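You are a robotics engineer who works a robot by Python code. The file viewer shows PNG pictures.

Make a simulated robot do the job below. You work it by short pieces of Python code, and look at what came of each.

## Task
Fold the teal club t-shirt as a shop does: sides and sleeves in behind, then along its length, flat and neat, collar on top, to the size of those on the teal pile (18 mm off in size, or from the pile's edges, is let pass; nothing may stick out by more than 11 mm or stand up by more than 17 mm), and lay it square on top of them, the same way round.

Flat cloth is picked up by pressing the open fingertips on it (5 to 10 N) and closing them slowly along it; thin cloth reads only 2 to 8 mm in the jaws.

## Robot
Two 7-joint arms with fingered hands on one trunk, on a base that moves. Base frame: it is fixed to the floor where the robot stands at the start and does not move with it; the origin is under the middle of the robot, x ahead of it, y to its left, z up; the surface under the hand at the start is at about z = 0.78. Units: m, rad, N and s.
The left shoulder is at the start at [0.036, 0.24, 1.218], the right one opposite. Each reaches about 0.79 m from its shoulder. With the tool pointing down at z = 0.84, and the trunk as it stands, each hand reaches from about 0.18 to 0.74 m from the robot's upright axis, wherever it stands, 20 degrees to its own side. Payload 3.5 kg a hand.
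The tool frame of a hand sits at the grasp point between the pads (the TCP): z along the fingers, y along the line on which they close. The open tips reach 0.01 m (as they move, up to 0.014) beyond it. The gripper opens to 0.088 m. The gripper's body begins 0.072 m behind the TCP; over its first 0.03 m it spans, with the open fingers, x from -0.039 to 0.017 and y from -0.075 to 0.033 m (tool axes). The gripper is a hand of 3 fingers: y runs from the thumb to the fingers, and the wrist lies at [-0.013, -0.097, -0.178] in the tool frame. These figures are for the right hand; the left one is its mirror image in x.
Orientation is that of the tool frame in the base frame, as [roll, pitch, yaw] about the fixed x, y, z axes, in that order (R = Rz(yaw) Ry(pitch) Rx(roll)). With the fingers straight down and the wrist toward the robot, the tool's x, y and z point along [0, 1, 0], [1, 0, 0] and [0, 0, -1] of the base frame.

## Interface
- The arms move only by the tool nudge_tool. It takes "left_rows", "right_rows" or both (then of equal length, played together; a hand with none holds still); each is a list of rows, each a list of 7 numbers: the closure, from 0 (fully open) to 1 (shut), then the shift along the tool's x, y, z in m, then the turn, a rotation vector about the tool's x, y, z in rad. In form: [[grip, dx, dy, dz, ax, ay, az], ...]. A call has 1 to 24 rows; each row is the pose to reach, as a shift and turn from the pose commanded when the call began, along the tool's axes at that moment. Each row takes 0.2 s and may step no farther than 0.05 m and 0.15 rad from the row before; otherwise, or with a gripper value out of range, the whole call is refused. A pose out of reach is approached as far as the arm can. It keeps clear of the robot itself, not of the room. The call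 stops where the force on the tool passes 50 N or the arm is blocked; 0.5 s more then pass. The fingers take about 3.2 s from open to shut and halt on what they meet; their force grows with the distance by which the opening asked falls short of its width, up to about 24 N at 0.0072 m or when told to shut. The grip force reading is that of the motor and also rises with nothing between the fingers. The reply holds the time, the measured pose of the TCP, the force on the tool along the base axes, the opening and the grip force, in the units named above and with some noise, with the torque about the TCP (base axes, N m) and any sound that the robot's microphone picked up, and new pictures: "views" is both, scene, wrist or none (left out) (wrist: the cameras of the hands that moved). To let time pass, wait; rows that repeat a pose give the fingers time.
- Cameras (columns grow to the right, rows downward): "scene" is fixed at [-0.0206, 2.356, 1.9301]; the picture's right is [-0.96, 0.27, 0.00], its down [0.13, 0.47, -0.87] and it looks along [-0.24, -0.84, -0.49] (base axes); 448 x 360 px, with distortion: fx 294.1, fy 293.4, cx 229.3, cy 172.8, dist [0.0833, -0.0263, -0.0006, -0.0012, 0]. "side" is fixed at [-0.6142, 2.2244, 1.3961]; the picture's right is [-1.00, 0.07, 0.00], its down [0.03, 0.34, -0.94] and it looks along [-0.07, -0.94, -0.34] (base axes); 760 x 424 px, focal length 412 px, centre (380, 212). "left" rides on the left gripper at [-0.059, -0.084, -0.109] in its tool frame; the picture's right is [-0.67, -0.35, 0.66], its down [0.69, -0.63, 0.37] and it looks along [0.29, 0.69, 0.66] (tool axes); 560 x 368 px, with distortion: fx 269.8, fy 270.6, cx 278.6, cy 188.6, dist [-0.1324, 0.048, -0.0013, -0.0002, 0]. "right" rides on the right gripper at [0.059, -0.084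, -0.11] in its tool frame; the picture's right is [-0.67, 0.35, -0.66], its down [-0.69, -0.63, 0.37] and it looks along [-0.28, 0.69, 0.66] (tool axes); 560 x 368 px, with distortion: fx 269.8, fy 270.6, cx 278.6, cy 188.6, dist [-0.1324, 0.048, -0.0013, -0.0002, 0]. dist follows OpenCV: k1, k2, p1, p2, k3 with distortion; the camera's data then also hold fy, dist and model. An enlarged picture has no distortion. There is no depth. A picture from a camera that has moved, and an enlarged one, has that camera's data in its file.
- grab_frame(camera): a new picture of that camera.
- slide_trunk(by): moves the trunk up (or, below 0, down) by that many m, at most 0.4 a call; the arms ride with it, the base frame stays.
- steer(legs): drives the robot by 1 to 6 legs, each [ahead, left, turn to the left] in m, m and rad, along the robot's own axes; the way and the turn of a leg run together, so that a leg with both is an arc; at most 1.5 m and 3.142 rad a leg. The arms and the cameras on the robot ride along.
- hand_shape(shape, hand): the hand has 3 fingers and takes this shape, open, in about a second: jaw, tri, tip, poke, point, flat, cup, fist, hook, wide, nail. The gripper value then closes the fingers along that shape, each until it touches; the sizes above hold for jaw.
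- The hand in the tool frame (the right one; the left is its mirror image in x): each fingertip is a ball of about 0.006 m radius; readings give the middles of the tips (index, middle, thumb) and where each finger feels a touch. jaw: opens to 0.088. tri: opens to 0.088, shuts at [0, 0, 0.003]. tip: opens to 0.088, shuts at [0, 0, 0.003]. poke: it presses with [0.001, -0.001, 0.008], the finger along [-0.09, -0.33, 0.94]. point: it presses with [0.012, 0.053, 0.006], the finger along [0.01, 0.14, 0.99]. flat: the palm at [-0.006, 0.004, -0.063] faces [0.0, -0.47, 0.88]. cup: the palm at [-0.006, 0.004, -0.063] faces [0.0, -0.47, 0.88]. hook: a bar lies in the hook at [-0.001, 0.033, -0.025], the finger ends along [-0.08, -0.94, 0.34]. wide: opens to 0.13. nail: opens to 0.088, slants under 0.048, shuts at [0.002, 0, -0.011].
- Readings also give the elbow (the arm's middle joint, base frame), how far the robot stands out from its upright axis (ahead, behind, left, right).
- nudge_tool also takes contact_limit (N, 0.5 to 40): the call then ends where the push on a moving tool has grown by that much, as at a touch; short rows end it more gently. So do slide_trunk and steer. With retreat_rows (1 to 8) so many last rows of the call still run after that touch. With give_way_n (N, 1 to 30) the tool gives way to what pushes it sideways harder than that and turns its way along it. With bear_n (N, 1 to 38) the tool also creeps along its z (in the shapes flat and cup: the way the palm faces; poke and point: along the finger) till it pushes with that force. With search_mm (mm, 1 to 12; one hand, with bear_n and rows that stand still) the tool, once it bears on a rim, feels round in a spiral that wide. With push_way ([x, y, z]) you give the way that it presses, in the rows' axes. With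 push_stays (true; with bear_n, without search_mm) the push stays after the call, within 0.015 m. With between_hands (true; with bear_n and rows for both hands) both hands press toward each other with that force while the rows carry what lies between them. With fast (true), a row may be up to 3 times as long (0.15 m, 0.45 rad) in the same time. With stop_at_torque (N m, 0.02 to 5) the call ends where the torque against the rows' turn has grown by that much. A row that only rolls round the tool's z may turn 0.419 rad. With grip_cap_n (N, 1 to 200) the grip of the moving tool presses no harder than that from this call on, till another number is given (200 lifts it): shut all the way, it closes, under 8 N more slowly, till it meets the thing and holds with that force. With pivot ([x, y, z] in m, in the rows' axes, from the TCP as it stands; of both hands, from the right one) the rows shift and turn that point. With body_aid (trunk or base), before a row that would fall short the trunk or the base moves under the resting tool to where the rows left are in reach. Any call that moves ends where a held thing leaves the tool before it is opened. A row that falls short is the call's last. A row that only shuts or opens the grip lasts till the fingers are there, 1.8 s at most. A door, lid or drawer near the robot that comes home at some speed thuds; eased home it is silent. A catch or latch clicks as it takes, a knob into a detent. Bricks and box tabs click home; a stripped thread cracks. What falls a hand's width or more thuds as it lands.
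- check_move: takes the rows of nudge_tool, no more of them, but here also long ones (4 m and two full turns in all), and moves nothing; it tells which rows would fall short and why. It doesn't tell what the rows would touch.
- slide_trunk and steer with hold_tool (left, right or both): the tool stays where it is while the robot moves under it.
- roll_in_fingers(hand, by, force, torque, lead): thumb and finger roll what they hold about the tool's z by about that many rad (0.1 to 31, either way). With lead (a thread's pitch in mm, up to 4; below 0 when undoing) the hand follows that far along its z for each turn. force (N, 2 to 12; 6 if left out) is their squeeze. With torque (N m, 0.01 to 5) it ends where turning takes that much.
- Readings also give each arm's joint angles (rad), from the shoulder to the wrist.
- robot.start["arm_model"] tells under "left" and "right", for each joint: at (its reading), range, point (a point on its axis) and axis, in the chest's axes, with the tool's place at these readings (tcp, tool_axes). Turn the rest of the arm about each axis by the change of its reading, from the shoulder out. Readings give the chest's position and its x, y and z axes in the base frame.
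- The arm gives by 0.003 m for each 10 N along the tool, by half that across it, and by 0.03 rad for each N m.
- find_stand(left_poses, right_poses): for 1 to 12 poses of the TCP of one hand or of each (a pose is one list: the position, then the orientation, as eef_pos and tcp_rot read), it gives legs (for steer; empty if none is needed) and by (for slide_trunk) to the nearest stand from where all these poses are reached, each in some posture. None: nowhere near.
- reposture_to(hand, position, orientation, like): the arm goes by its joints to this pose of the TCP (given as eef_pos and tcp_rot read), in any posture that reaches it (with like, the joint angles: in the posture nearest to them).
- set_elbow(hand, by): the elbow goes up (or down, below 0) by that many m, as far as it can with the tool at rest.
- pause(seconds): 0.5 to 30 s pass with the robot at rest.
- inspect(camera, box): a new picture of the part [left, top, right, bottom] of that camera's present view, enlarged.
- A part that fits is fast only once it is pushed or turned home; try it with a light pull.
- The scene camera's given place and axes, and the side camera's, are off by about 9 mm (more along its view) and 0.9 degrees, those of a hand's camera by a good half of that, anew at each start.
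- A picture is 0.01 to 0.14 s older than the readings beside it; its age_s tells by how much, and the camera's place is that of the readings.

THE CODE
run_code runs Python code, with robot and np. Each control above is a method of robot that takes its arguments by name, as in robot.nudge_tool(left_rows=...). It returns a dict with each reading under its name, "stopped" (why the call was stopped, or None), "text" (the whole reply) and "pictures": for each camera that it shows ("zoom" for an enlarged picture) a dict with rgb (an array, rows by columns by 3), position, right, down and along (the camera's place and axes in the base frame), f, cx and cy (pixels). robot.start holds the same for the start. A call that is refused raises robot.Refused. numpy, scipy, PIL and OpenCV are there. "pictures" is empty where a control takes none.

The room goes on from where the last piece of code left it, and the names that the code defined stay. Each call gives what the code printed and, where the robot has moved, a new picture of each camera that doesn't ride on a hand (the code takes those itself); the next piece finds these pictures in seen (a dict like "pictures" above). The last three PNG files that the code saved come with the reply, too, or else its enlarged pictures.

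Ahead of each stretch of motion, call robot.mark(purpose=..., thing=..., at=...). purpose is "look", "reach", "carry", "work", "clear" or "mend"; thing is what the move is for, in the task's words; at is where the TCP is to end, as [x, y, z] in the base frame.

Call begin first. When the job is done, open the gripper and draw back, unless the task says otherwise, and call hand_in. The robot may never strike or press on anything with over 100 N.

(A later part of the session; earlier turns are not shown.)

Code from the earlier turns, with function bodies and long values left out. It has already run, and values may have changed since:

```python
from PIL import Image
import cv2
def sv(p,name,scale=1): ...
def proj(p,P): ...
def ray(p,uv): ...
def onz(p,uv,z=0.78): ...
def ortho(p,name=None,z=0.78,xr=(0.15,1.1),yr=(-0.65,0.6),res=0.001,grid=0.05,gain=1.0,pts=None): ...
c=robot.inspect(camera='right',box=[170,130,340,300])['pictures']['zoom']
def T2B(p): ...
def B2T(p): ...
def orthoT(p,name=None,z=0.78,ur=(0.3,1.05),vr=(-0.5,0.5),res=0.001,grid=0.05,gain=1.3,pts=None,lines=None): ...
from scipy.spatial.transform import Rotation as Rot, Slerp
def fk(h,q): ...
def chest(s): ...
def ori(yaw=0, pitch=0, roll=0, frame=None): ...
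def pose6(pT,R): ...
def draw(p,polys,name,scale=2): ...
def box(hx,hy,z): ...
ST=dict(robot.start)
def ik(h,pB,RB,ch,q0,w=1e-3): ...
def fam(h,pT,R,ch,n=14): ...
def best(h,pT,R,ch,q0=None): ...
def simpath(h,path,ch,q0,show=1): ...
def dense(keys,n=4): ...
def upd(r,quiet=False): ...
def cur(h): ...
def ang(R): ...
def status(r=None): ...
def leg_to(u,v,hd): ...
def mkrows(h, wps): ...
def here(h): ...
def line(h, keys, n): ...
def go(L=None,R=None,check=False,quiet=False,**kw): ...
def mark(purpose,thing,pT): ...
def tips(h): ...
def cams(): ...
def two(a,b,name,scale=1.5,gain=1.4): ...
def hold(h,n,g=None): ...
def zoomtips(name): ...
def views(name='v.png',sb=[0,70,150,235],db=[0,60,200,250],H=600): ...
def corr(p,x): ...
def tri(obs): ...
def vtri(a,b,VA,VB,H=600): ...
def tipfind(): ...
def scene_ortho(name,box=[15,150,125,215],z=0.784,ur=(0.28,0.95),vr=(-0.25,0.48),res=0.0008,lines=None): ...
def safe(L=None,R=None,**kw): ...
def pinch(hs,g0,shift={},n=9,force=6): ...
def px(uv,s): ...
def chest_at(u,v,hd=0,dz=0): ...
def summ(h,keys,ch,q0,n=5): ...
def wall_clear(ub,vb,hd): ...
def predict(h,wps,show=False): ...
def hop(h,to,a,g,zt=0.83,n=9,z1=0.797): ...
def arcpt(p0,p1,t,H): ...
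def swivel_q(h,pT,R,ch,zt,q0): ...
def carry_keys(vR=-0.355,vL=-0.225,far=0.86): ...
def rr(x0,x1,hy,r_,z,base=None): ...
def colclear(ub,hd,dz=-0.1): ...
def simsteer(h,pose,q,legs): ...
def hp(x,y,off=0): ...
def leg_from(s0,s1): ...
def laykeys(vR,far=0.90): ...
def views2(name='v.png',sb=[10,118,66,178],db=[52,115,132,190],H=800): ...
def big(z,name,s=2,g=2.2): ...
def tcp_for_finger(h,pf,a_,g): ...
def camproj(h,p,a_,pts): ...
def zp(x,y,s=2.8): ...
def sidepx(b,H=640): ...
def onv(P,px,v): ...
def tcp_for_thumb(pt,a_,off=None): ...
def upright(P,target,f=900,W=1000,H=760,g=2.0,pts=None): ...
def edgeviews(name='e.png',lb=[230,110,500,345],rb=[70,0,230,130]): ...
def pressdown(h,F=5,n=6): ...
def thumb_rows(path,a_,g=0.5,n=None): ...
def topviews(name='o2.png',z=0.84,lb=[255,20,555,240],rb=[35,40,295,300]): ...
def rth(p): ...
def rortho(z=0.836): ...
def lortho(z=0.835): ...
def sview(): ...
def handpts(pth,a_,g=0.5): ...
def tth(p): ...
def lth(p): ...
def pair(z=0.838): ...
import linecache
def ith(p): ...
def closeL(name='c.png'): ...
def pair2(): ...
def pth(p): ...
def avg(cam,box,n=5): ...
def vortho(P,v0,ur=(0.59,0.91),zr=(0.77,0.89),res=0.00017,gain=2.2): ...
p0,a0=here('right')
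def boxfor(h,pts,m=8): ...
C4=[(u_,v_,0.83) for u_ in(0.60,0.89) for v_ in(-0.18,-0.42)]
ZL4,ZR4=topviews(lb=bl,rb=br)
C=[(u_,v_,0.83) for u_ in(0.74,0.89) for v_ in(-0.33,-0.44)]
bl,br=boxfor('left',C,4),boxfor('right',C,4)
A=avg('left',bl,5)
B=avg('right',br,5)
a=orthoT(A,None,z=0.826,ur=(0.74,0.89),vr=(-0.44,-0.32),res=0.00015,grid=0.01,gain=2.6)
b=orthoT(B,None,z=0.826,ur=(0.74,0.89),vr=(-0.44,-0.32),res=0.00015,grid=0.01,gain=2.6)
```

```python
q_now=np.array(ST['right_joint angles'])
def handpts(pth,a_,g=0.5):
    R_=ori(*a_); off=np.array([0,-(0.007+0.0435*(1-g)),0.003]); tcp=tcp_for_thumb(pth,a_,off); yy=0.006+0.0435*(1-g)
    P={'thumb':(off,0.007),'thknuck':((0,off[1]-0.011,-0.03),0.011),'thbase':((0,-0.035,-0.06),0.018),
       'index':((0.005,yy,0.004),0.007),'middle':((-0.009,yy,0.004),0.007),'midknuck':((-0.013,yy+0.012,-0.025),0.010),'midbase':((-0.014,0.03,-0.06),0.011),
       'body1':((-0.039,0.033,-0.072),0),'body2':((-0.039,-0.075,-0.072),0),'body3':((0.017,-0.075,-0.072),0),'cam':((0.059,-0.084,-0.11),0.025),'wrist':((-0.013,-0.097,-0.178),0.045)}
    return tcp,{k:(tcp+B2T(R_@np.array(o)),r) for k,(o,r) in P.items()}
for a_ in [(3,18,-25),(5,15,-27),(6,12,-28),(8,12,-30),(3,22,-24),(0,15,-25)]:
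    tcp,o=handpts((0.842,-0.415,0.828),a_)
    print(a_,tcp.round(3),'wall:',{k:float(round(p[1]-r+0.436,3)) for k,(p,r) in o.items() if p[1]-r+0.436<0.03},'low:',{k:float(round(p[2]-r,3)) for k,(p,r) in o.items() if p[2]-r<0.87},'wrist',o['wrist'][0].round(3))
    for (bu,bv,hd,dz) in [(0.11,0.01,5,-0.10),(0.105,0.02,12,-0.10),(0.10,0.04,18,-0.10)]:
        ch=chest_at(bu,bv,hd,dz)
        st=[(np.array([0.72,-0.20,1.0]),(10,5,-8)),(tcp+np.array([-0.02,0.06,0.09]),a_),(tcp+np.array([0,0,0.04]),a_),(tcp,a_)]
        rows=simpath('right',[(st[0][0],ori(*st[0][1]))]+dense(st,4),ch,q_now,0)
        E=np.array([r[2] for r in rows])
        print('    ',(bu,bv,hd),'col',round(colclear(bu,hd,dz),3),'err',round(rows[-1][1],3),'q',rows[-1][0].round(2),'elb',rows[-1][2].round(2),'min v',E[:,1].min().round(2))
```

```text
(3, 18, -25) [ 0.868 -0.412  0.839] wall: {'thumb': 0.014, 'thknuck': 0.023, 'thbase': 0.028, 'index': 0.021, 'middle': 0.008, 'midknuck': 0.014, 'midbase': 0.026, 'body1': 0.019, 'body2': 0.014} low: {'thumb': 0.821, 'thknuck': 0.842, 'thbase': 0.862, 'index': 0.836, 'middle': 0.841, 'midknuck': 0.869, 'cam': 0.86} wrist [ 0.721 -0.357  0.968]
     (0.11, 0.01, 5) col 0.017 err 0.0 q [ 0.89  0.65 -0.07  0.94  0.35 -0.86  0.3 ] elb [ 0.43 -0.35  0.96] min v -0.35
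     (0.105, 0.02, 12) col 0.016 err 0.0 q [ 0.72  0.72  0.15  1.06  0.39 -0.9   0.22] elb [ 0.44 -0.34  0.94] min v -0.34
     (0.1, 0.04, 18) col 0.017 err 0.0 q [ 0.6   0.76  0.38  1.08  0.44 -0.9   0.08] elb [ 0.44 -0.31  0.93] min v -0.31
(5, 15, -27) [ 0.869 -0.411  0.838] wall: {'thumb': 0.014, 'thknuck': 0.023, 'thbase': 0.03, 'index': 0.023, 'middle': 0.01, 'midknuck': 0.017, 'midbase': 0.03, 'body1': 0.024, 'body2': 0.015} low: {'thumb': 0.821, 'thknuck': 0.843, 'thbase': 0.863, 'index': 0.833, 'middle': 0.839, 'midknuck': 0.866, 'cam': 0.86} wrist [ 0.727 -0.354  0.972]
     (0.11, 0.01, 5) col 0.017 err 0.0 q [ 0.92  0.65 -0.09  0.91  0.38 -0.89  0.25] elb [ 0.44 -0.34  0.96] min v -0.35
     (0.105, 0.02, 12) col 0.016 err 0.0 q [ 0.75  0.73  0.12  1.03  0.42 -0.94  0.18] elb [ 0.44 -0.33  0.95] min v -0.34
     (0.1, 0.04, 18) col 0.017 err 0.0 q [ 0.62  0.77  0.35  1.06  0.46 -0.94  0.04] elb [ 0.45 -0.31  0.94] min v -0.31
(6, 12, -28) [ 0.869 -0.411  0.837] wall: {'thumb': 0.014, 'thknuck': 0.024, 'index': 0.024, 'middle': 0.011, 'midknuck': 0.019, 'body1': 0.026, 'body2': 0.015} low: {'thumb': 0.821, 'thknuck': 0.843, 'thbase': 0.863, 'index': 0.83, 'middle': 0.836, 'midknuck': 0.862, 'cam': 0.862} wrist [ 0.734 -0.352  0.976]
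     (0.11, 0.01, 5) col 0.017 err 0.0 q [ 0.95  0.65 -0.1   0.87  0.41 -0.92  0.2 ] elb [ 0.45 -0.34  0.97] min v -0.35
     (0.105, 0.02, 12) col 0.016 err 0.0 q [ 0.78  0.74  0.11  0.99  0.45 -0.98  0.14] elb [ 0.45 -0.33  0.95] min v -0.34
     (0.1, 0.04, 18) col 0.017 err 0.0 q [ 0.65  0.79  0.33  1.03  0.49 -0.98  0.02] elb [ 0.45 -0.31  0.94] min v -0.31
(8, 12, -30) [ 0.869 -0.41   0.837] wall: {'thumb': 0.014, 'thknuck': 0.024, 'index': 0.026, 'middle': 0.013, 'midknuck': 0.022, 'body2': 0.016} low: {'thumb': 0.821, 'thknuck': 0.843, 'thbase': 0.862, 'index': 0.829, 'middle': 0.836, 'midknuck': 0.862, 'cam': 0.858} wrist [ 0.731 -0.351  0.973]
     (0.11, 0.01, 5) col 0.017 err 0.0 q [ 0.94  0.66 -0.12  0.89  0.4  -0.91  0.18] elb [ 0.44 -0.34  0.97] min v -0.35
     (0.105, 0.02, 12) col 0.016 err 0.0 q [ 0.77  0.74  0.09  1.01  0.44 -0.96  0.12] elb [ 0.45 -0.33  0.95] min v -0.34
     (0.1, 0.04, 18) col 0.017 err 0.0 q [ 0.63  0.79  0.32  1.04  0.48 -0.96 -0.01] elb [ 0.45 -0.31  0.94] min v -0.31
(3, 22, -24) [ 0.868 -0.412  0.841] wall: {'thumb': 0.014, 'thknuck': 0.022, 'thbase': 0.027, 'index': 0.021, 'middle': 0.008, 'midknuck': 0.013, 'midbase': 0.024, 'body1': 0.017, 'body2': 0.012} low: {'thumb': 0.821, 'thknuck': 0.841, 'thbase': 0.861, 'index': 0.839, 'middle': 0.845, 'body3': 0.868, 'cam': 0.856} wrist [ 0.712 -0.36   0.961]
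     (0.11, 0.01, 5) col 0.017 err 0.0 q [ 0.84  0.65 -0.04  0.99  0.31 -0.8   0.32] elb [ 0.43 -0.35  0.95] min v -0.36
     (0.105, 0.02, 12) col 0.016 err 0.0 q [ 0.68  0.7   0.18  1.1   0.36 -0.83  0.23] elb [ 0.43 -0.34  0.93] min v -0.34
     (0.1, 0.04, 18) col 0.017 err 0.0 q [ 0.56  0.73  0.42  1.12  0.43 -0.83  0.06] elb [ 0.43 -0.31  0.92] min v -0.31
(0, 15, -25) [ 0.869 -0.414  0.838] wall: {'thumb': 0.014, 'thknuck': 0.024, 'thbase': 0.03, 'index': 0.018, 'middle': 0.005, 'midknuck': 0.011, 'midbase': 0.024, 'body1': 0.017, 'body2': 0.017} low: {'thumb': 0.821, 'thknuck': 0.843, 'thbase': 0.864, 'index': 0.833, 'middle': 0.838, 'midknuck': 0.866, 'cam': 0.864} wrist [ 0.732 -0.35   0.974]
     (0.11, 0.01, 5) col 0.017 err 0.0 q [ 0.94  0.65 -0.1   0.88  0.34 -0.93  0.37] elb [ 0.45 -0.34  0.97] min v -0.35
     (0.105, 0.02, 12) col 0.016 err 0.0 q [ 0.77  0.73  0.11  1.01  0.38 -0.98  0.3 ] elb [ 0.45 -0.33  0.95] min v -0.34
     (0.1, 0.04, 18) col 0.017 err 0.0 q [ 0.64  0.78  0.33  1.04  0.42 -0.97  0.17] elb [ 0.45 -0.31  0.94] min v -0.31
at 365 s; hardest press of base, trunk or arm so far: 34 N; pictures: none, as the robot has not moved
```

```python
cands=[(k,v) for k,v in globals().items() if isinstance(v,dict) and 'rgb' in v and 'position' in v]
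for k,v in cands:
    p=B2T(v['position']); 
    d=T2B([0.75,-0.29,0.82])-np.array(v['position']); x=v['cx']+v['f']*(d@v['right'])/(d@v['along']); y=v['cy']+v['f']*(d@v['down'])/(d@v['along'])
    print(k,p.round(2),round(v['f']),(int(x),int(y)),v['rgb'].shape[:2], end=' | ')
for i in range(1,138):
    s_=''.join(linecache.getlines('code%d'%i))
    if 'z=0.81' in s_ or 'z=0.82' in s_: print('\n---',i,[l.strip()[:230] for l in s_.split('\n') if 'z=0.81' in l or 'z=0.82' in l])
```

```text
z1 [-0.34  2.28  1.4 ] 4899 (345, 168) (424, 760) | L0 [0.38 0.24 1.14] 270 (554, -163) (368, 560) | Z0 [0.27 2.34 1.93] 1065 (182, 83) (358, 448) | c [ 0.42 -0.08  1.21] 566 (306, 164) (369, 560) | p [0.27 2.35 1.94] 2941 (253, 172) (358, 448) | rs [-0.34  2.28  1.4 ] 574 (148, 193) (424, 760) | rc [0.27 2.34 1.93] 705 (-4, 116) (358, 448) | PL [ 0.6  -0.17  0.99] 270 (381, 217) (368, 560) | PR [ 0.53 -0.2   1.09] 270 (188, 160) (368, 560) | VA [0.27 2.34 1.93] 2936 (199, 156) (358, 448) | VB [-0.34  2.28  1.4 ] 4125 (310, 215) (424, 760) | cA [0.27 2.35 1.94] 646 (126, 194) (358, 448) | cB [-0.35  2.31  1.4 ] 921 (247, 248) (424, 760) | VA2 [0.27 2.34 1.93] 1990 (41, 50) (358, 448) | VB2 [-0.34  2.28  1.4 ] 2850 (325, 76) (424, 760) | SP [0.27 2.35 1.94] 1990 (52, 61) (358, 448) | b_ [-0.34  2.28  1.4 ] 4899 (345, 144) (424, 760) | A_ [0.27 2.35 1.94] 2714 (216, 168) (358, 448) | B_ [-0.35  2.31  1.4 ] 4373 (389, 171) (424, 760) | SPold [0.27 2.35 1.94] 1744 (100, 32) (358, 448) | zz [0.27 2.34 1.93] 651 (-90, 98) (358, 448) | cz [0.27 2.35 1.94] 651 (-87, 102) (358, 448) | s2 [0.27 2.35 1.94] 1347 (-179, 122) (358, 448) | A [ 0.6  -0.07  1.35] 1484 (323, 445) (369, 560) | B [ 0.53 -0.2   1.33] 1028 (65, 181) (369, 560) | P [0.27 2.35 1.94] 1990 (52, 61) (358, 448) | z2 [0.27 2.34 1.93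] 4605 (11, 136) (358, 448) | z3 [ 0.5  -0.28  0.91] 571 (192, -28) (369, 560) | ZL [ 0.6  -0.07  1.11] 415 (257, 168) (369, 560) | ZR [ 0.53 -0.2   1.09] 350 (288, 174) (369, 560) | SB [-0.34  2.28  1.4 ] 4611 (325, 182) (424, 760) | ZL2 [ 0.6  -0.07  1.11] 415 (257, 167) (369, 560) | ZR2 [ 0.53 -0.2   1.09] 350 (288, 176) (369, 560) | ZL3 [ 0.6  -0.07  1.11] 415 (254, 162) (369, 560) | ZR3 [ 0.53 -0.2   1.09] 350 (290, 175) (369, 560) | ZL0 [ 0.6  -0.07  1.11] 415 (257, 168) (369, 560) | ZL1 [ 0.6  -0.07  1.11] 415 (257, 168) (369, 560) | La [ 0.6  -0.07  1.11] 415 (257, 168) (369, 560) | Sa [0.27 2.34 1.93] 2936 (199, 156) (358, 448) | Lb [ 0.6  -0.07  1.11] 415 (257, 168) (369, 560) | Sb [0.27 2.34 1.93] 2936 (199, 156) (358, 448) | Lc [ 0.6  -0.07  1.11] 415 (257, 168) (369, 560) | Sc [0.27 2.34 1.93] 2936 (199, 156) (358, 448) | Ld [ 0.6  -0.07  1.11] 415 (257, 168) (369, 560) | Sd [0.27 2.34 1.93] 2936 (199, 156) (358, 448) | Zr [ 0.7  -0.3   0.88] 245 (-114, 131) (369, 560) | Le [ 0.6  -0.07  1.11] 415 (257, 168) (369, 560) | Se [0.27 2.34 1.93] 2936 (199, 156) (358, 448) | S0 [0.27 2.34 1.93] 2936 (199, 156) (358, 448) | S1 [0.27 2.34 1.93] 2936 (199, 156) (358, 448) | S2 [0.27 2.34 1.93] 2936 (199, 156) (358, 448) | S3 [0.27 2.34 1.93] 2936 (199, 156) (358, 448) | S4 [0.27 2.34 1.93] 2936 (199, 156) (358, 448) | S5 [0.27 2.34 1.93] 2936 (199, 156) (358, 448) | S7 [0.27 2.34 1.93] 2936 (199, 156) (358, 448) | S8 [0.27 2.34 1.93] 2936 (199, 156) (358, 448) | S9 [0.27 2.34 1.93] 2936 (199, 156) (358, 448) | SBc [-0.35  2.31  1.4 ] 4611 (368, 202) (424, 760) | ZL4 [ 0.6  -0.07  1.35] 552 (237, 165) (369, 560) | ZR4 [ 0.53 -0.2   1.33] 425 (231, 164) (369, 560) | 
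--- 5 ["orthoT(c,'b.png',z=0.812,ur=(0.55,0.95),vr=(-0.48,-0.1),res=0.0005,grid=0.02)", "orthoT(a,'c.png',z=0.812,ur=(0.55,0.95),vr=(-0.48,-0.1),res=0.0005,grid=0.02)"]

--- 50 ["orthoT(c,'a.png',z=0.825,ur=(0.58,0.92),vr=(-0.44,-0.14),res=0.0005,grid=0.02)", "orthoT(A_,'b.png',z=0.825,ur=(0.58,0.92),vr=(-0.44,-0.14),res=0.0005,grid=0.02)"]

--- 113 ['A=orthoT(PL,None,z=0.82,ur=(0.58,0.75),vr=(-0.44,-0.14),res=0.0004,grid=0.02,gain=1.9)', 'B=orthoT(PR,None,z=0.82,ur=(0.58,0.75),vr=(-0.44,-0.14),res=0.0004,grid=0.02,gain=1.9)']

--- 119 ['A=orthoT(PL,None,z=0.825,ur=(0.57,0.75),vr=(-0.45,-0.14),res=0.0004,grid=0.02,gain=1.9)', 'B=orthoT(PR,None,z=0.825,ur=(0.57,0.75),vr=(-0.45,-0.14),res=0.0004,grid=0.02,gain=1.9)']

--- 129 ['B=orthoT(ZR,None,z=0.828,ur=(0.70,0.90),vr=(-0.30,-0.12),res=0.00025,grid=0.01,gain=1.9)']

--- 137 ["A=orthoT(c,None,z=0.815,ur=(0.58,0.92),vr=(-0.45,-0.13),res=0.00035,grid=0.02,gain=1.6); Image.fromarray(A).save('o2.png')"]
at 365 s; hardest press of base, trunk or arm so far: 34 N; pictures: none, as the robot has not moved
```

```python
a=orthoT(c,None,z=0.815,ur=(0.60,0.90),vr=(-0.44,-0.16),res=0.0003,grid=0.01,gain=1.7)
b=orthoT(ZR4,None,z=0.83,ur=(0.60,0.90),vr=(-0.44,-0.16),res=0.0003,grid=0.01,gain=2.2)
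Image.fromarray(np.concatenate([a,b],1)).save('a.png'); print(B2T(c['position']))
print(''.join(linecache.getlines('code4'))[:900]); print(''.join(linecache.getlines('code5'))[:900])
```

```text
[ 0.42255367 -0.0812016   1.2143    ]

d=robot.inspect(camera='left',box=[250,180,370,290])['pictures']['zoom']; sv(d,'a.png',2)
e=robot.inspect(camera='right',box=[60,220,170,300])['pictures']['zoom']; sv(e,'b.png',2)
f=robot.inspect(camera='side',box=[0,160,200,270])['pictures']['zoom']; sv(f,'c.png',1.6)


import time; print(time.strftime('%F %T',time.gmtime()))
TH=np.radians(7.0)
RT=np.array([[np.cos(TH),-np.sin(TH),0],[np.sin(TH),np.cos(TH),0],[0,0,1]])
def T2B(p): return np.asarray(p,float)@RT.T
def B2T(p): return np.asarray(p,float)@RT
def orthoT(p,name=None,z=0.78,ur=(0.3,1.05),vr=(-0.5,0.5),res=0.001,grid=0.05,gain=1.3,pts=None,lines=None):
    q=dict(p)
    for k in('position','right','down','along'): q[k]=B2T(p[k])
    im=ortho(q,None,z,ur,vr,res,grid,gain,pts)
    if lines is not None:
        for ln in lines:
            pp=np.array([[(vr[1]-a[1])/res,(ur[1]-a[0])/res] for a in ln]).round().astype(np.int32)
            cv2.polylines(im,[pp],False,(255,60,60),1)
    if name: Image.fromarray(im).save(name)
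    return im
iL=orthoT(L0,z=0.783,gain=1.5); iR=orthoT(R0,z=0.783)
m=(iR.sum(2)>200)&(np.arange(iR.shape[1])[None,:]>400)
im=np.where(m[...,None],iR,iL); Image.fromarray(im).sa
at 365 s; hardest press of base, trunk or arm so far: 34 N; pictures: a.png
```

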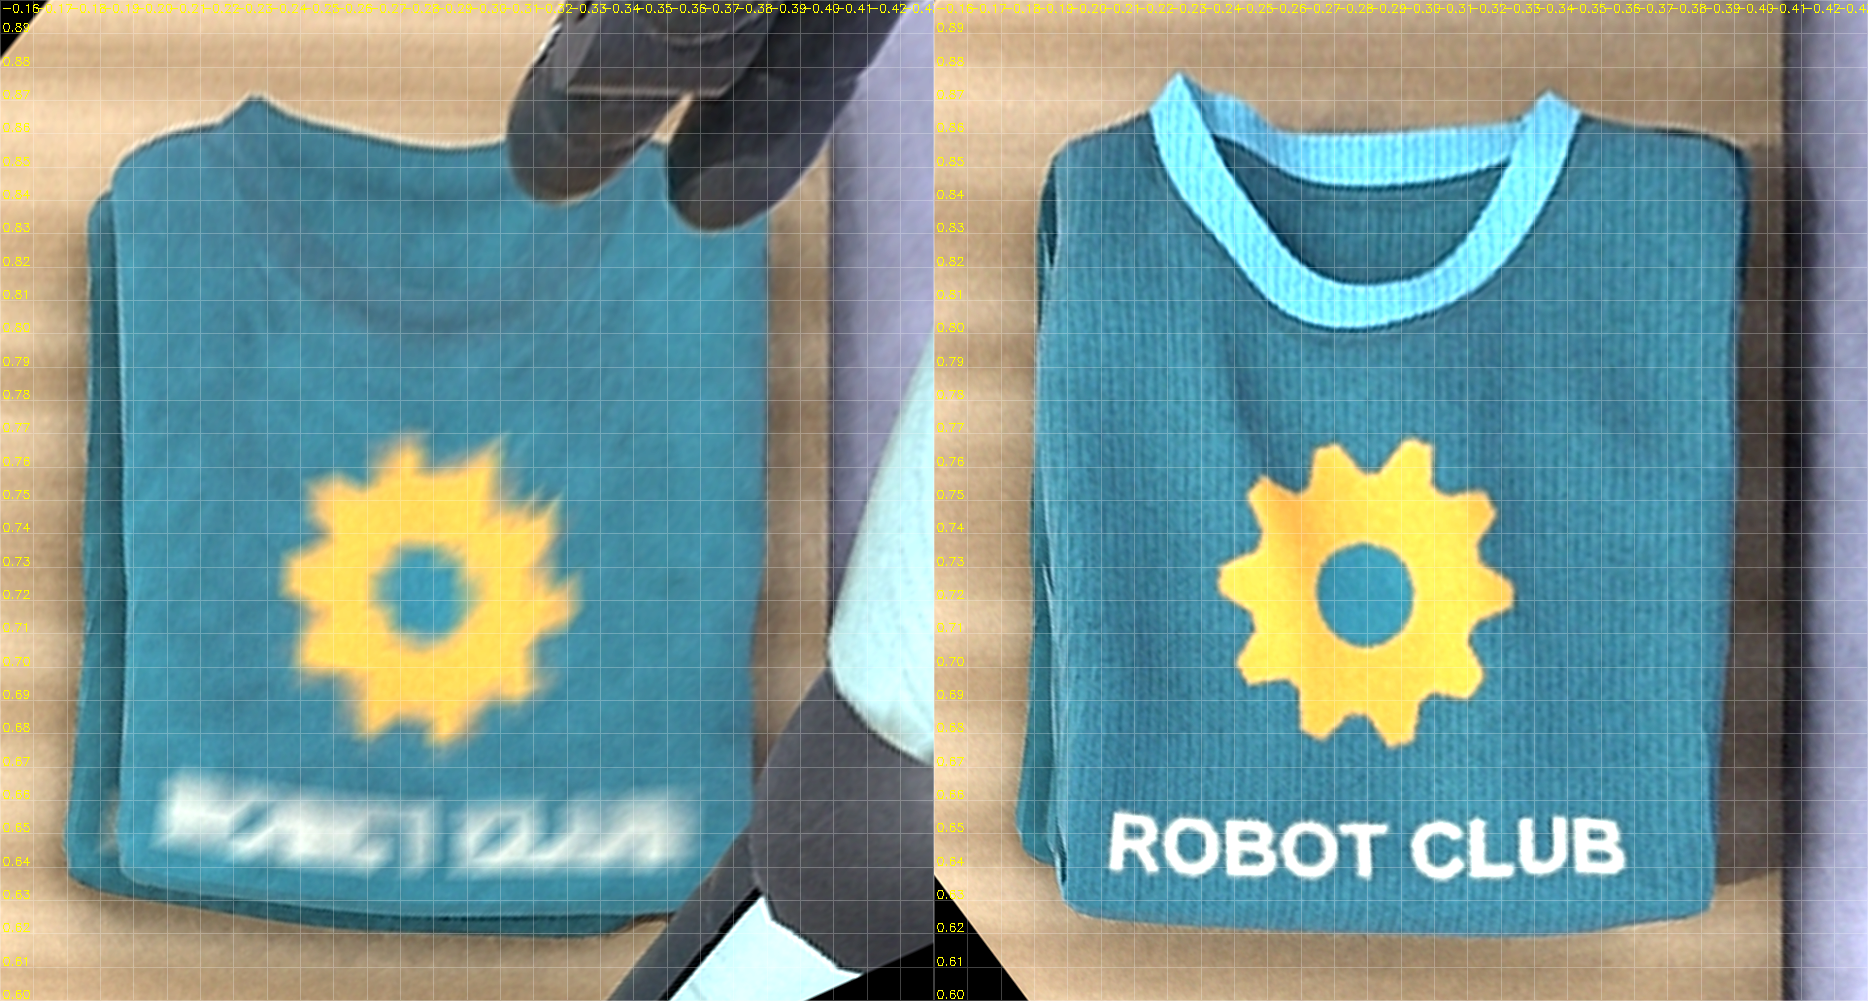

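```python
aC=(5,15,-27)
tcp,o=handpts((0.842,-0.415,0.828),aC)
for (bu,bv,hd,dz) in [(0.105,0.06,12,-0.10),(0.105,0.08,15,-0.10),(0.10,0.08,18,-0.10),(0.10,0.07,20,-0.08),(0.105,0.07,18,-0.06),(0.11,0.06,18,-0.04),(0.095,0.09,22,-0.10)]:
    ch=chest_at(bu,bv,hd,dz)
    # hand's pose after riding along
    d=Rot.from_euler('z',hd+21.2,degrees=True).apply(np.array([0.6026-0.1,-0.294-0.008,0])); pr=np.array([bu+d[0],bv+d[1],1.236-(0.14-dz)]); ar=(-12+hd+21.2,2.7,-8)
    d=Rot.from_euler('z',hd+21.2,degrees=True).apply(np.array([0.679-0.1,-0.068-0.008,0])); pl=np.array([bu+d[0],bv+d[1],1.226-(0.14-dz)])
    st=[(pr,ar),(tcp+np.array([-0.02,0.06,0.09]),aC),(tcp+np.array([0,0,0.04]),aC),(tcp,aC)]
    rows=simpath('right',[(st[0][0],ori(*st[0][1]))]+dense(st,6),ch,q_now,0)
    E=np.array([r[2] for r in rows])
    print((bu,bv,hd,dz),'col',round(colclear(bu,hd,dz),3),'R',pr.round(2),'L',pl.round(2),'err',round(rows[-1][1],3),'q',rows[-1][0].round(2),'elb',rows[-1][2].round(2),'min v',E[:,1].min().round(2),'min z',E[:,2].min().round(2))
print(ST['text'])
```

```text
(0.105, 0.06, 12, -0.1) col 0.016 R [0.69 0.08 1.  ] L [0.63 0.31 0.99] err 0.0 q [ 0.76  0.8   0.12  0.92  0.51 -0.84  0.06] elb [ 0.44 -0.31  0.96] min v -0.32 min z 0.92
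(0.105, 0.08, 15, -0.1) col 0.014 R [0.69 0.13 1.  ] L [0.62 0.36 0.99] err 0.0 q [ 0.69  0.84  0.24  0.91  0.56 -0.83 -0.04] elb [ 0.45 -0.29  0.96] min v -0.3 min z 0.91
(0.1, 0.08, 18, -0.1) col 0.017 R [0.68 0.16 1.  ] L [0.6  0.39 0.99] err 0.0 q [ 0.63  0.86  0.33  0.93  0.57 -0.83 -0.06] elb [ 0.45 -0.29  0.96] min v -0.29 min z 0.9
(0.1, 0.07, 20, -0.08) col 0.021 R [0.68 0.17 1.02] L [0.59 0.39 1.01] err 0.0 q [ 0.57  0.86  0.3   0.89  0.54 -0.77 -0.03] elb [ 0.45 -0.29  0.97] min v -0.3 min z 0.92
(0.105, 0.07, 18, -0.06) col 0.022 R [0.69 0.15 1.04] L [0.6  0.38 1.03] err 0.0 q [ 0.63  0.84  0.16  0.77  0.51 -0.66 -0.01] elb [ 0.45 -0.29  1.  ] min v -0.3 min z 0.95
(0.11, 0.06, 18, -0.04) col 0.021 R [0.69 0.14 1.06] L [0.61 0.37 1.05] err 0.0 q [ 0.63  0.82  0.09  0.72  0.46 -0.59  0.05] elb [ 0.45 -0.3   1.02] min v -0.31 min z 0.97
(0.095, 0.09, 22, -0.1) col 0.02 R [0.67 0.21 1.  ] L [0.57 0.43 0.99] err 0.0 q [ 0.55  0.89  0.47  0.91  0.61 -0.82 -0.16] elb [ 0.45 -0.27  0.96] min v -0.28 min z 0.9
time_s: 361.1
left_eef_pos: [0.6823, 0.0149, 1.2263]
left_tcp_rot: [-3.07, 0.211, 1.232]
left_ft_force: [-1.8, -1.4, -0.6]
left_torque: [0.13, -0.12, -0.11]
left_finger_gap: 0.08
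left_finger_force: 0.2
left_shape: jaw
left_fingertips: [[-0.0055, 0.0496, 0.0013], [0.0104, 0.0492, 0.0026], [-0.0001, -0.0499, 0.0011]]
left_joint angles: [1.182, 0.836, -0.827, 1.567, 1.578, -1.555, 1.314]
left_elbow: [0.473, 0.329, 1.333]
right_eef_pos: [0.6339, -0.2184, 1.2361]
right_tcp_rot: [3.094, 0.14, 1.477]
right_ft_force: [1.0, 0.2, 0.1]
right_torque: [-0.12, 0.09, -0.15]
right_finger_gap: 0.0827
right_finger_force: 0.1
right_shape: jaw
right_fingertips: [[0.0046, 0.0494, 0.0022], [-0.0098, 0.0495, 0.0031], [-0.0001, -0.0501, 0.0016]]
right_joint angles: [0.972, 0.035, -0.082, 1.548, 0.78, -2.236, 0.93]
right_elbow: [0.324, -0.244, 1.213]
trunk travel left (down, up): [-0.435, 0.02]
robot x, y, heading: [0.0987, 0.0201, -0.248]
stands out: [0.64, 0.26, 0.47, 0.3]
chest position: [0.0758, 0.0276, 1.3611]
chest axes: [[0.9693, -0.246, -0.0046], [0.246, 0.9693, -0.0008], [0.0047, -0.0004, 1.0]]
hardest press of base, trunk or arm so far: 34 N
stops so far: 2
at 365 s; hardest press of base, trunk or arm so far: 34 N; pictures: none, as the robot has not moved
```

```python
leg=leg_to(0.098,0.07,18); print(leg)
mark('reach','far right corner of the teal club t-shirt',tcp)
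upd(robot.steer(legs=[leg]))
assert not ST['stopped']
x,y,h0=ST['robot x, y, heading']; bu=B2T([x,y,0])[0]; print('col',colclear(bu,np.degrees(h0)-7,-0.08))
assert colclear(bu,np.degrees(h0)-7,-0.08)>0.012
upd(robot.slide_trunk(by=-0.22))
```

```text
[-0.004233450849080121, 0.06321264962660617, 0.6843323129985823]
t 367.0 stopped: None
  l [0.5935 0.376  1.2275] [ 12.3  -4.  -12. ] F [-0.5 -2.7 -2.4] gap 0.08 gf 0.1 elb [0.25 0.53 1.33] q [ 1.18  0.84 -0.83  1.57  1.58 -1.56  1.31]
  r [0.6776 0.1535 1.2373] [27.5  2.7 -7.9] F [0.2 1.1 0.8] gap 0.0827 gf 0.1 elb [ 0.43 -0.03  1.21] q [ 0.97  0.03 -0.08  1.55  0.78 -2.24  0.93]
  base [0.101 0.068] 18.2 trunk [-0.435, 0.02]
col 0.020816394713099207
t 370.3 stopped: None
  l [0.5918 0.376  1.0099] [ 12.3  -4.  -11.8] F [ 1.1 -0.1 -0.5] gap 0.08 gf 0.2 elb [0.27 0.57 1.13] q [ 1.36  1.03 -0.9   1.8   1.64 -1.54  1.48]
  r [0.6767 0.1539 1.0197] [27.5  2.9 -7.9] F [1.2 0.5 0. ] gap 0.0827 gf 0.1 elb [ 0.49 -0.06  0.98] q [ 1.09  0.22 -0.23  1.77  1.16 -2.52  1.32]
  base [0.101 0.068] 18.2 trunk [-0.215, 0.24]
at 370 s; hardest press of base, trunk or arm so far: 34 N; pictures: scene, side
```

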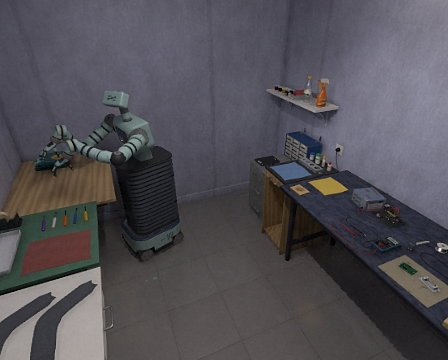

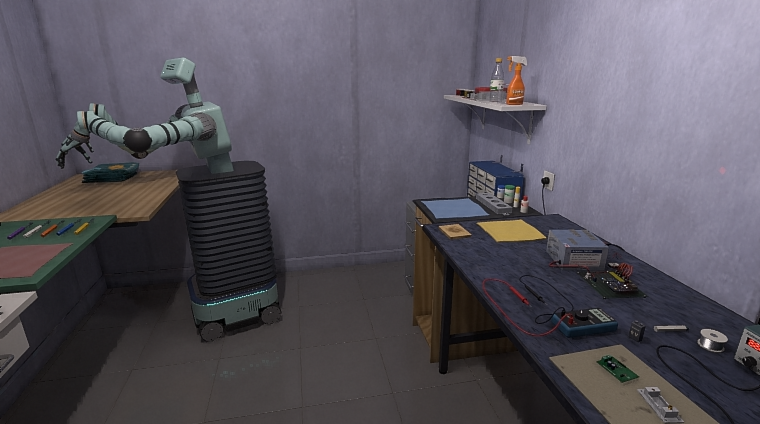

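```python
W=line('right',[(0.25,(0.78,-0.14,1.03),(15,8,-14)),(0.5,(0.835,-0.35,1.0),(5,14,-22))],16)
E=predict('right',W); print(E.round(2)[::2])
assert E[:,1].min()>-0.33 and E[:,2].min()>0.9
safe(R=W)
C=[(u_,v_,0.83) for u_ in(0.74,0.89) for v_ in(-0.33,-0.44)]
br=boxfor('right',C,4); print(br)
B=avg('right',br,2); print(B2T(B['position']))
b=orthoT(B,None,z=0.828,ur=(0.76,0.89),vr=(-0.44,-0.32),res=0.00015,grid=0.01,gain=2.2)
F=robot.inspect(camera='right',box=[0,0,560,368])['pictures']['zoom']
f2=cv2.resize(np.clip(F['rgb']*1.6,0,255).astype(np.uint8),(1120,738)); f2=np.pad(f2,((0,b.shape[0]-738),(0,0),(0,0)))
Image.fromarray(np.concatenate([b,f2],1)).save('a.png')
```

```text
pred right err 0.0 elbow zmin 0.98 v -0.31 -0.08 end [ 0.45 -0.31  1.  ] [ 0.62  0.94  0.34  1.4   0.84 -1.49  0.31]
[[ 0.49 -0.08  0.98]
 [ 0.5  -0.12  0.98]
 [ 0.5  -0.16  0.98]
 [ 0.49 -0.2   0.98]
 [ 0.48 -0.23  0.98]
 [ 0.47 -0.26  0.99]
 [ 0.46 -0.29  0.99]
 [ 0.45 -0.31  1.  ]]
t 376.8 stopped: None
  l [0.5937 0.3755 1.0077] [ 12.3  -3.8 -12.1] F [ 2.5 -0.6 -0.9] gap 0.08 gf 0.1 elb [0.27 0.57 1.13] q [ 1.35  1.03 -0.9   1.8   1.63 -1.53  1.47]
  r [ 0.8371 -0.3487  0.9974] [  5.2  13.8 -22.2] F [0.7 1.  0.1] gap 0.0442 gf 0.1 elb [ 0.44 -0.32  1.  ] q [ 0.62  0.95  0.34  1.4   0.84 -1.49  0.32]
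  base [0.101 0.068] 18.2 trunk [-0.215, 0.24]
[0, 210, 176, 368]
[ 0.728423   -0.26263004  1.0541    ]
at 377 s; hardest press of base, trunk or arm so far: 34 N; pictures: scene, side, a.png
```

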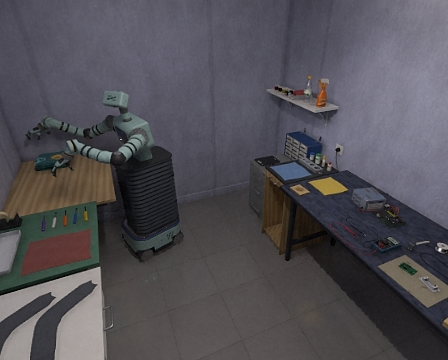

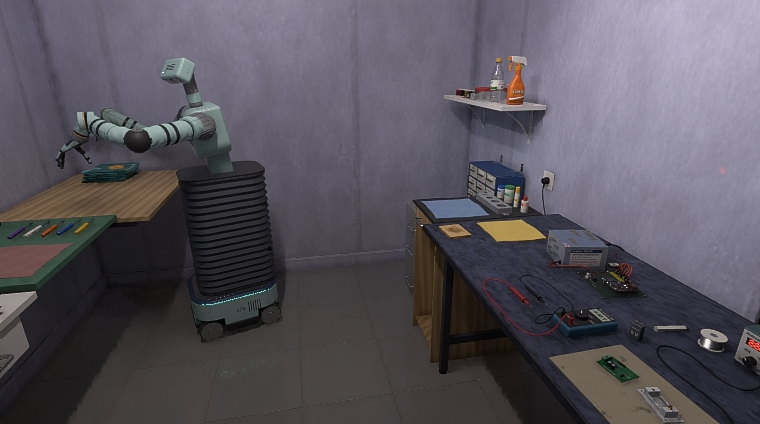

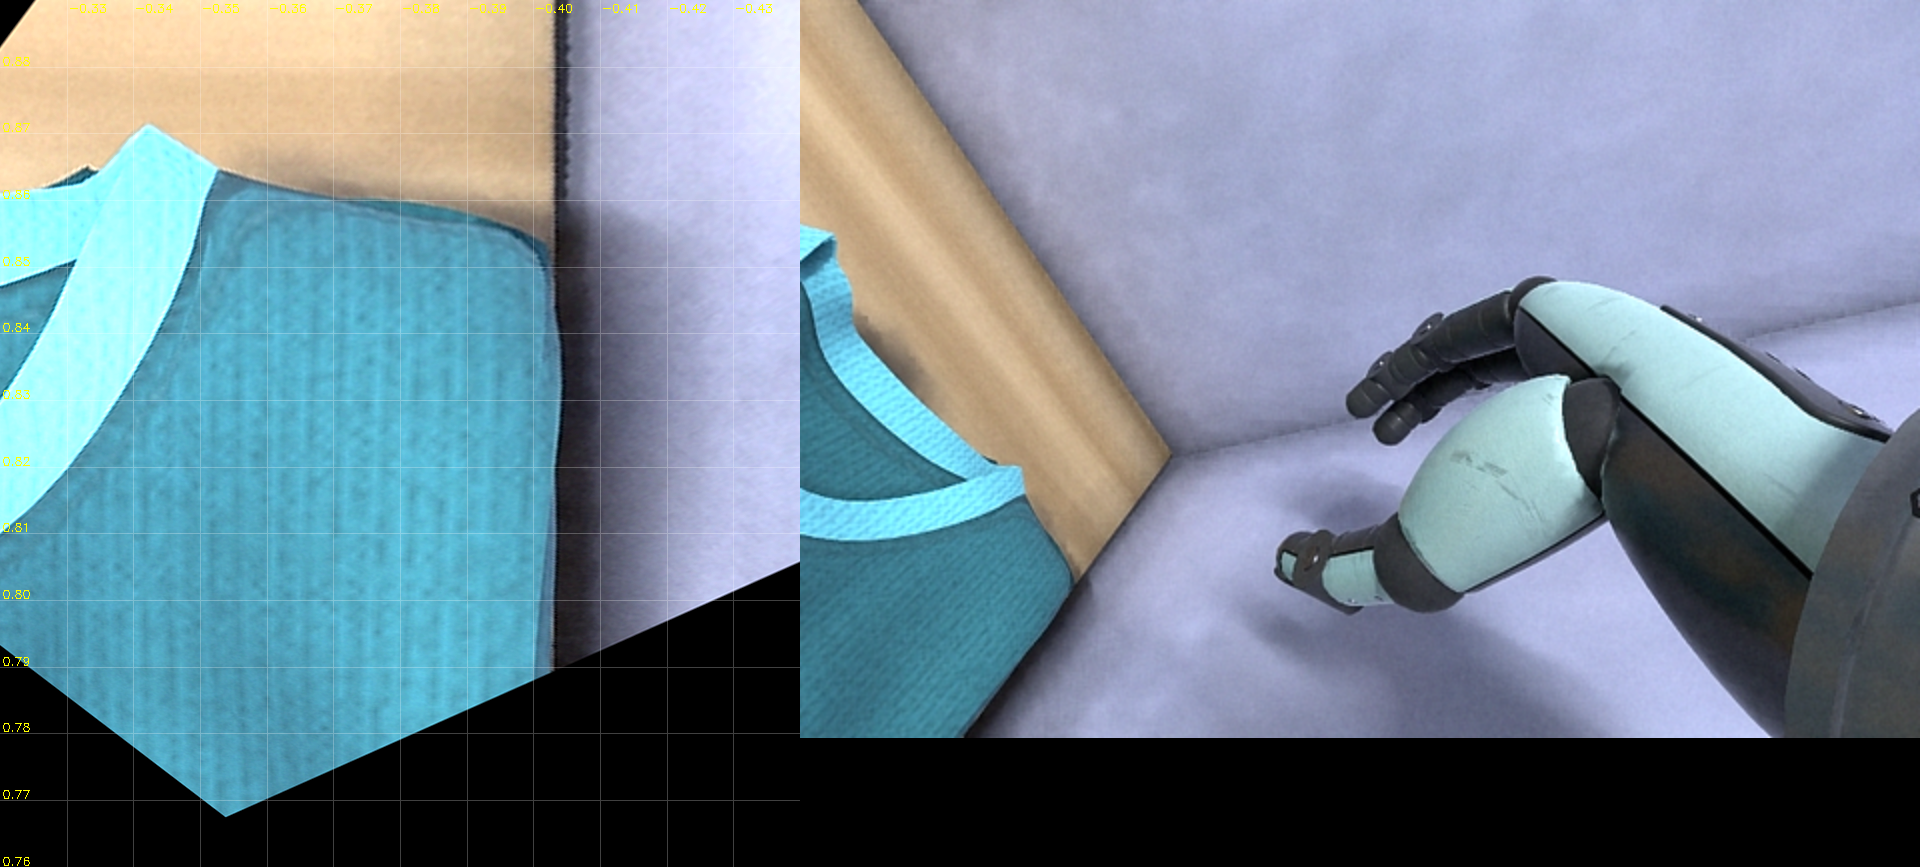

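```python
OFFR=np.array([0,-0.0293,0.003])
def cth(p,a_=aC): return tcp_for_thumb(p,a_,OFFR)
W=line('right',[(0.5,cth((0.838,-0.392,0.90)),aC),(0.5,cth((0.841,-0.410,0.862)),aC),(0.5,cth((0.841,-0.413,0.850)),aC)],9)
E=predict('right',W); print(E[:,1].round(3))
assert E[:,1].min()>-0.335
safe(R=W); print(np.round(tips('right'),4))
th=tips('right')[2]; p0,a0=here('right'); off=p0-th
print(ST['right_elbow'])
F=robot.inspect(camera='right',box=[100,120,460,368])['pictures']['zoom']
Image.fromarray(cv2.resize(np.clip(F['rgb']*1.7,0,255).astype(np.uint8),(1120,738),interpolation=cv2.INTER_CUBIC)).save('a.png')
```

```text
pred right err 0.0 elbow zmin 0.98 v -0.31 -0.31 end [ 0.44 -0.31  0.98] [ 0.6   0.9   0.19  0.95  0.58 -0.84  0.07]
[-0.314 -0.313 -0.312 -0.311 -0.31  -0.31  -0.309 -0.308 -0.306]
t 381.9 stopped: None
  l [0.5937 0.3754 1.0078] [ 12.3  -3.8 -12.1] F [ 2.4 -1.  -1.1] gap 0.08 gf 0.0 elb [0.27 0.57 1.13] q [ 1.35  1.03 -0.9   1.8   1.63 -1.53  1.47]
  r [ 0.8683 -0.409   0.8605] [  4.9  15.2 -26.8] F [0.9 1.2 0.4] gap 0.0442 gf 0.1 elb [ 0.44 -0.31  0.98] q [ 0.59  0.9   0.2   0.96  0.59 -0.84  0.07]
  base [0.101 0.068] 18.2 trunk [-0.215, 0.24]
[[ 0.8966 -0.4042  0.8641]
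 [ 0.8955 -0.4162  0.869 ]
 [ 0.8415 -0.412   0.8515]]
[0.474, -0.25, 0.984]
at 382 s; hardest press of base, trunk or arm so far: 34 N; pictures: scene, side, a.png
```

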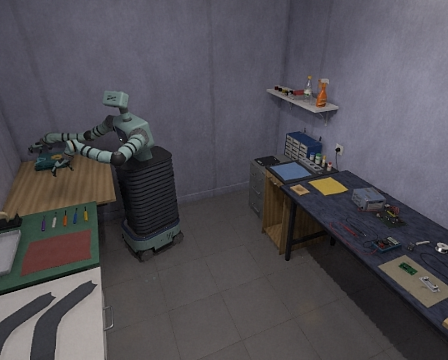

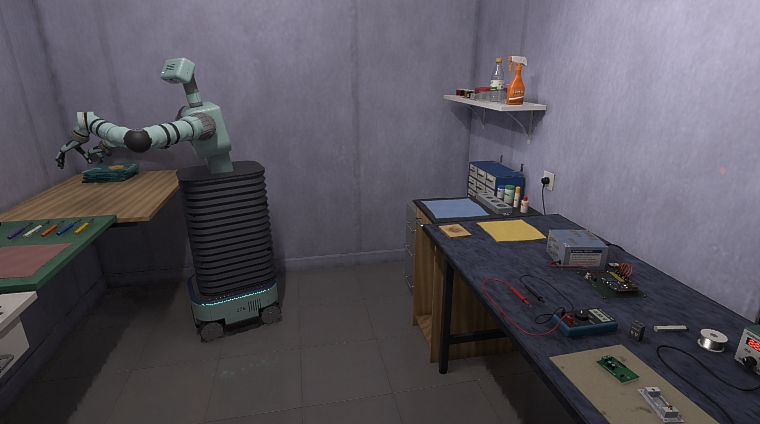

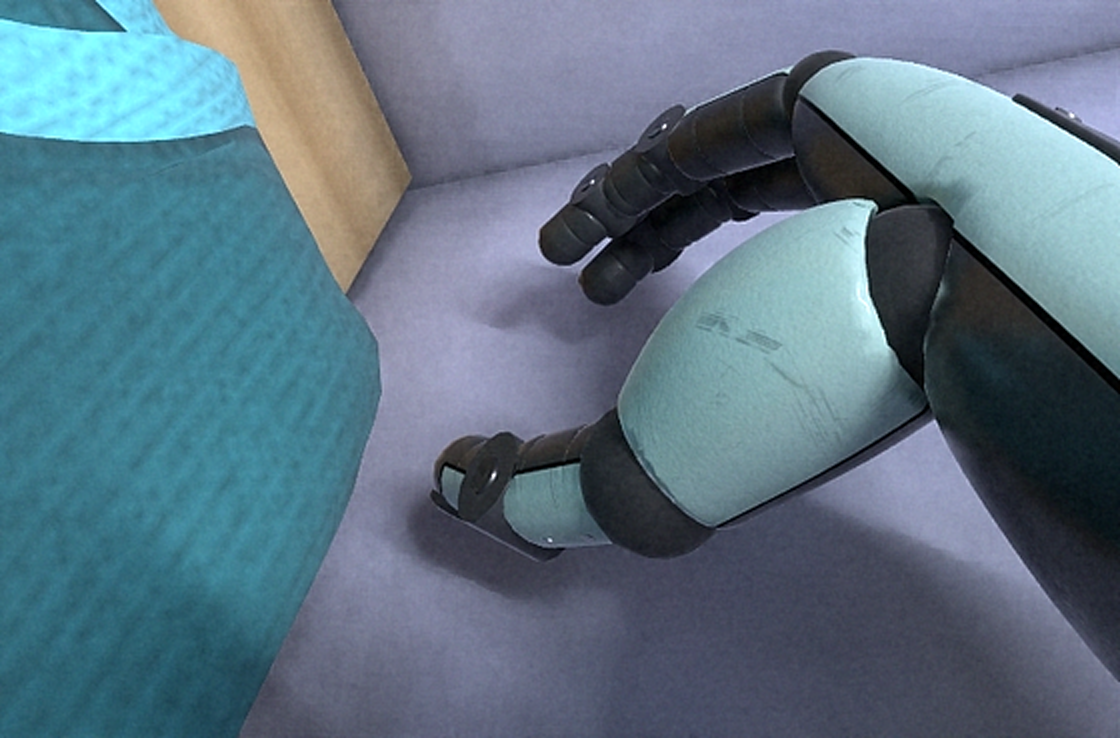

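```python
Sx0=robot.inspect(camera='side',box=[78,158,130,186])['pictures']['zoom']
mark('work','far right corner of the teal club t-shirt',cth((0.841,-0.396,0.828)))
path=[(0.841,-0.4138,0.843),(0.841,-0.4142,0.834),(0.841,-0.4135,0.8275),(0.841,-0.409,0.827),(0.841,-0.405,0.827),(0.841,-0.401,0.8272),(0.841,-0.397,0.8275),(0.841,-0.397,0.8275)]
W=[(0.5,np.array(p_)+off,a0) for p_ in path]
E=predict('right',W); assert E[:,1].min()>-0.335
safe(R=W); print(np.round(tips('right'),4))
F=robot.inspect(camera='right',box=[100,120,460,368])['pictures']['zoom']
Image.fromarray(cv2.resize(np.clip(F['rgb']*1.7,0,255).astype(np.uint8),(1120,738),interpolation=cv2.INTER_CUBIC)).save('a.png')
Sx1=robot.inspect(camera='side',box=[78,158,130,186])['pictures']['zoom']; two(Sx0,Sx1,'c.png',scale=1.25,gain=2)
```

```text
pred right err 0.0 elbow zmin 0.97 v -0.31 -0.3 end [ 0.44 -0.3   0.97] [ 0.59  0.85  0.18  0.94  0.5  -0.8   0.11]
t 386.0 stopped: None
  l [0.5936 0.3754 1.0078] [ 12.3  -3.8 -12.1] F [ 2.3 -1.  -1.1] gap 0.08 gf 0.0 elb [0.27 0.57 1.13] q [ 1.35  1.03 -0.9   1.8   1.63 -1.53  1.47]
  r [ 0.8677 -0.3946  0.836 ] [  4.9  15.2 -26.8] F [0.2 0.5 0.3] gap 0.0442 gf 0.1 elb [ 0.44 -0.3   0.97] q [ 0.58  0.85  0.19  0.95  0.51 -0.8   0.11]
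  base [0.101 0.068] 18.2 trunk [-0.215, 0.24]
[[ 0.8959 -0.3898  0.8396]
 [ 0.8948 -0.4019  0.8445]
 [ 0.8408 -0.3976  0.827 ]]
at 387 s; hardest press of base, trunk or arm so far: 34 N; pictures: scene, side, a.png, c.png
```

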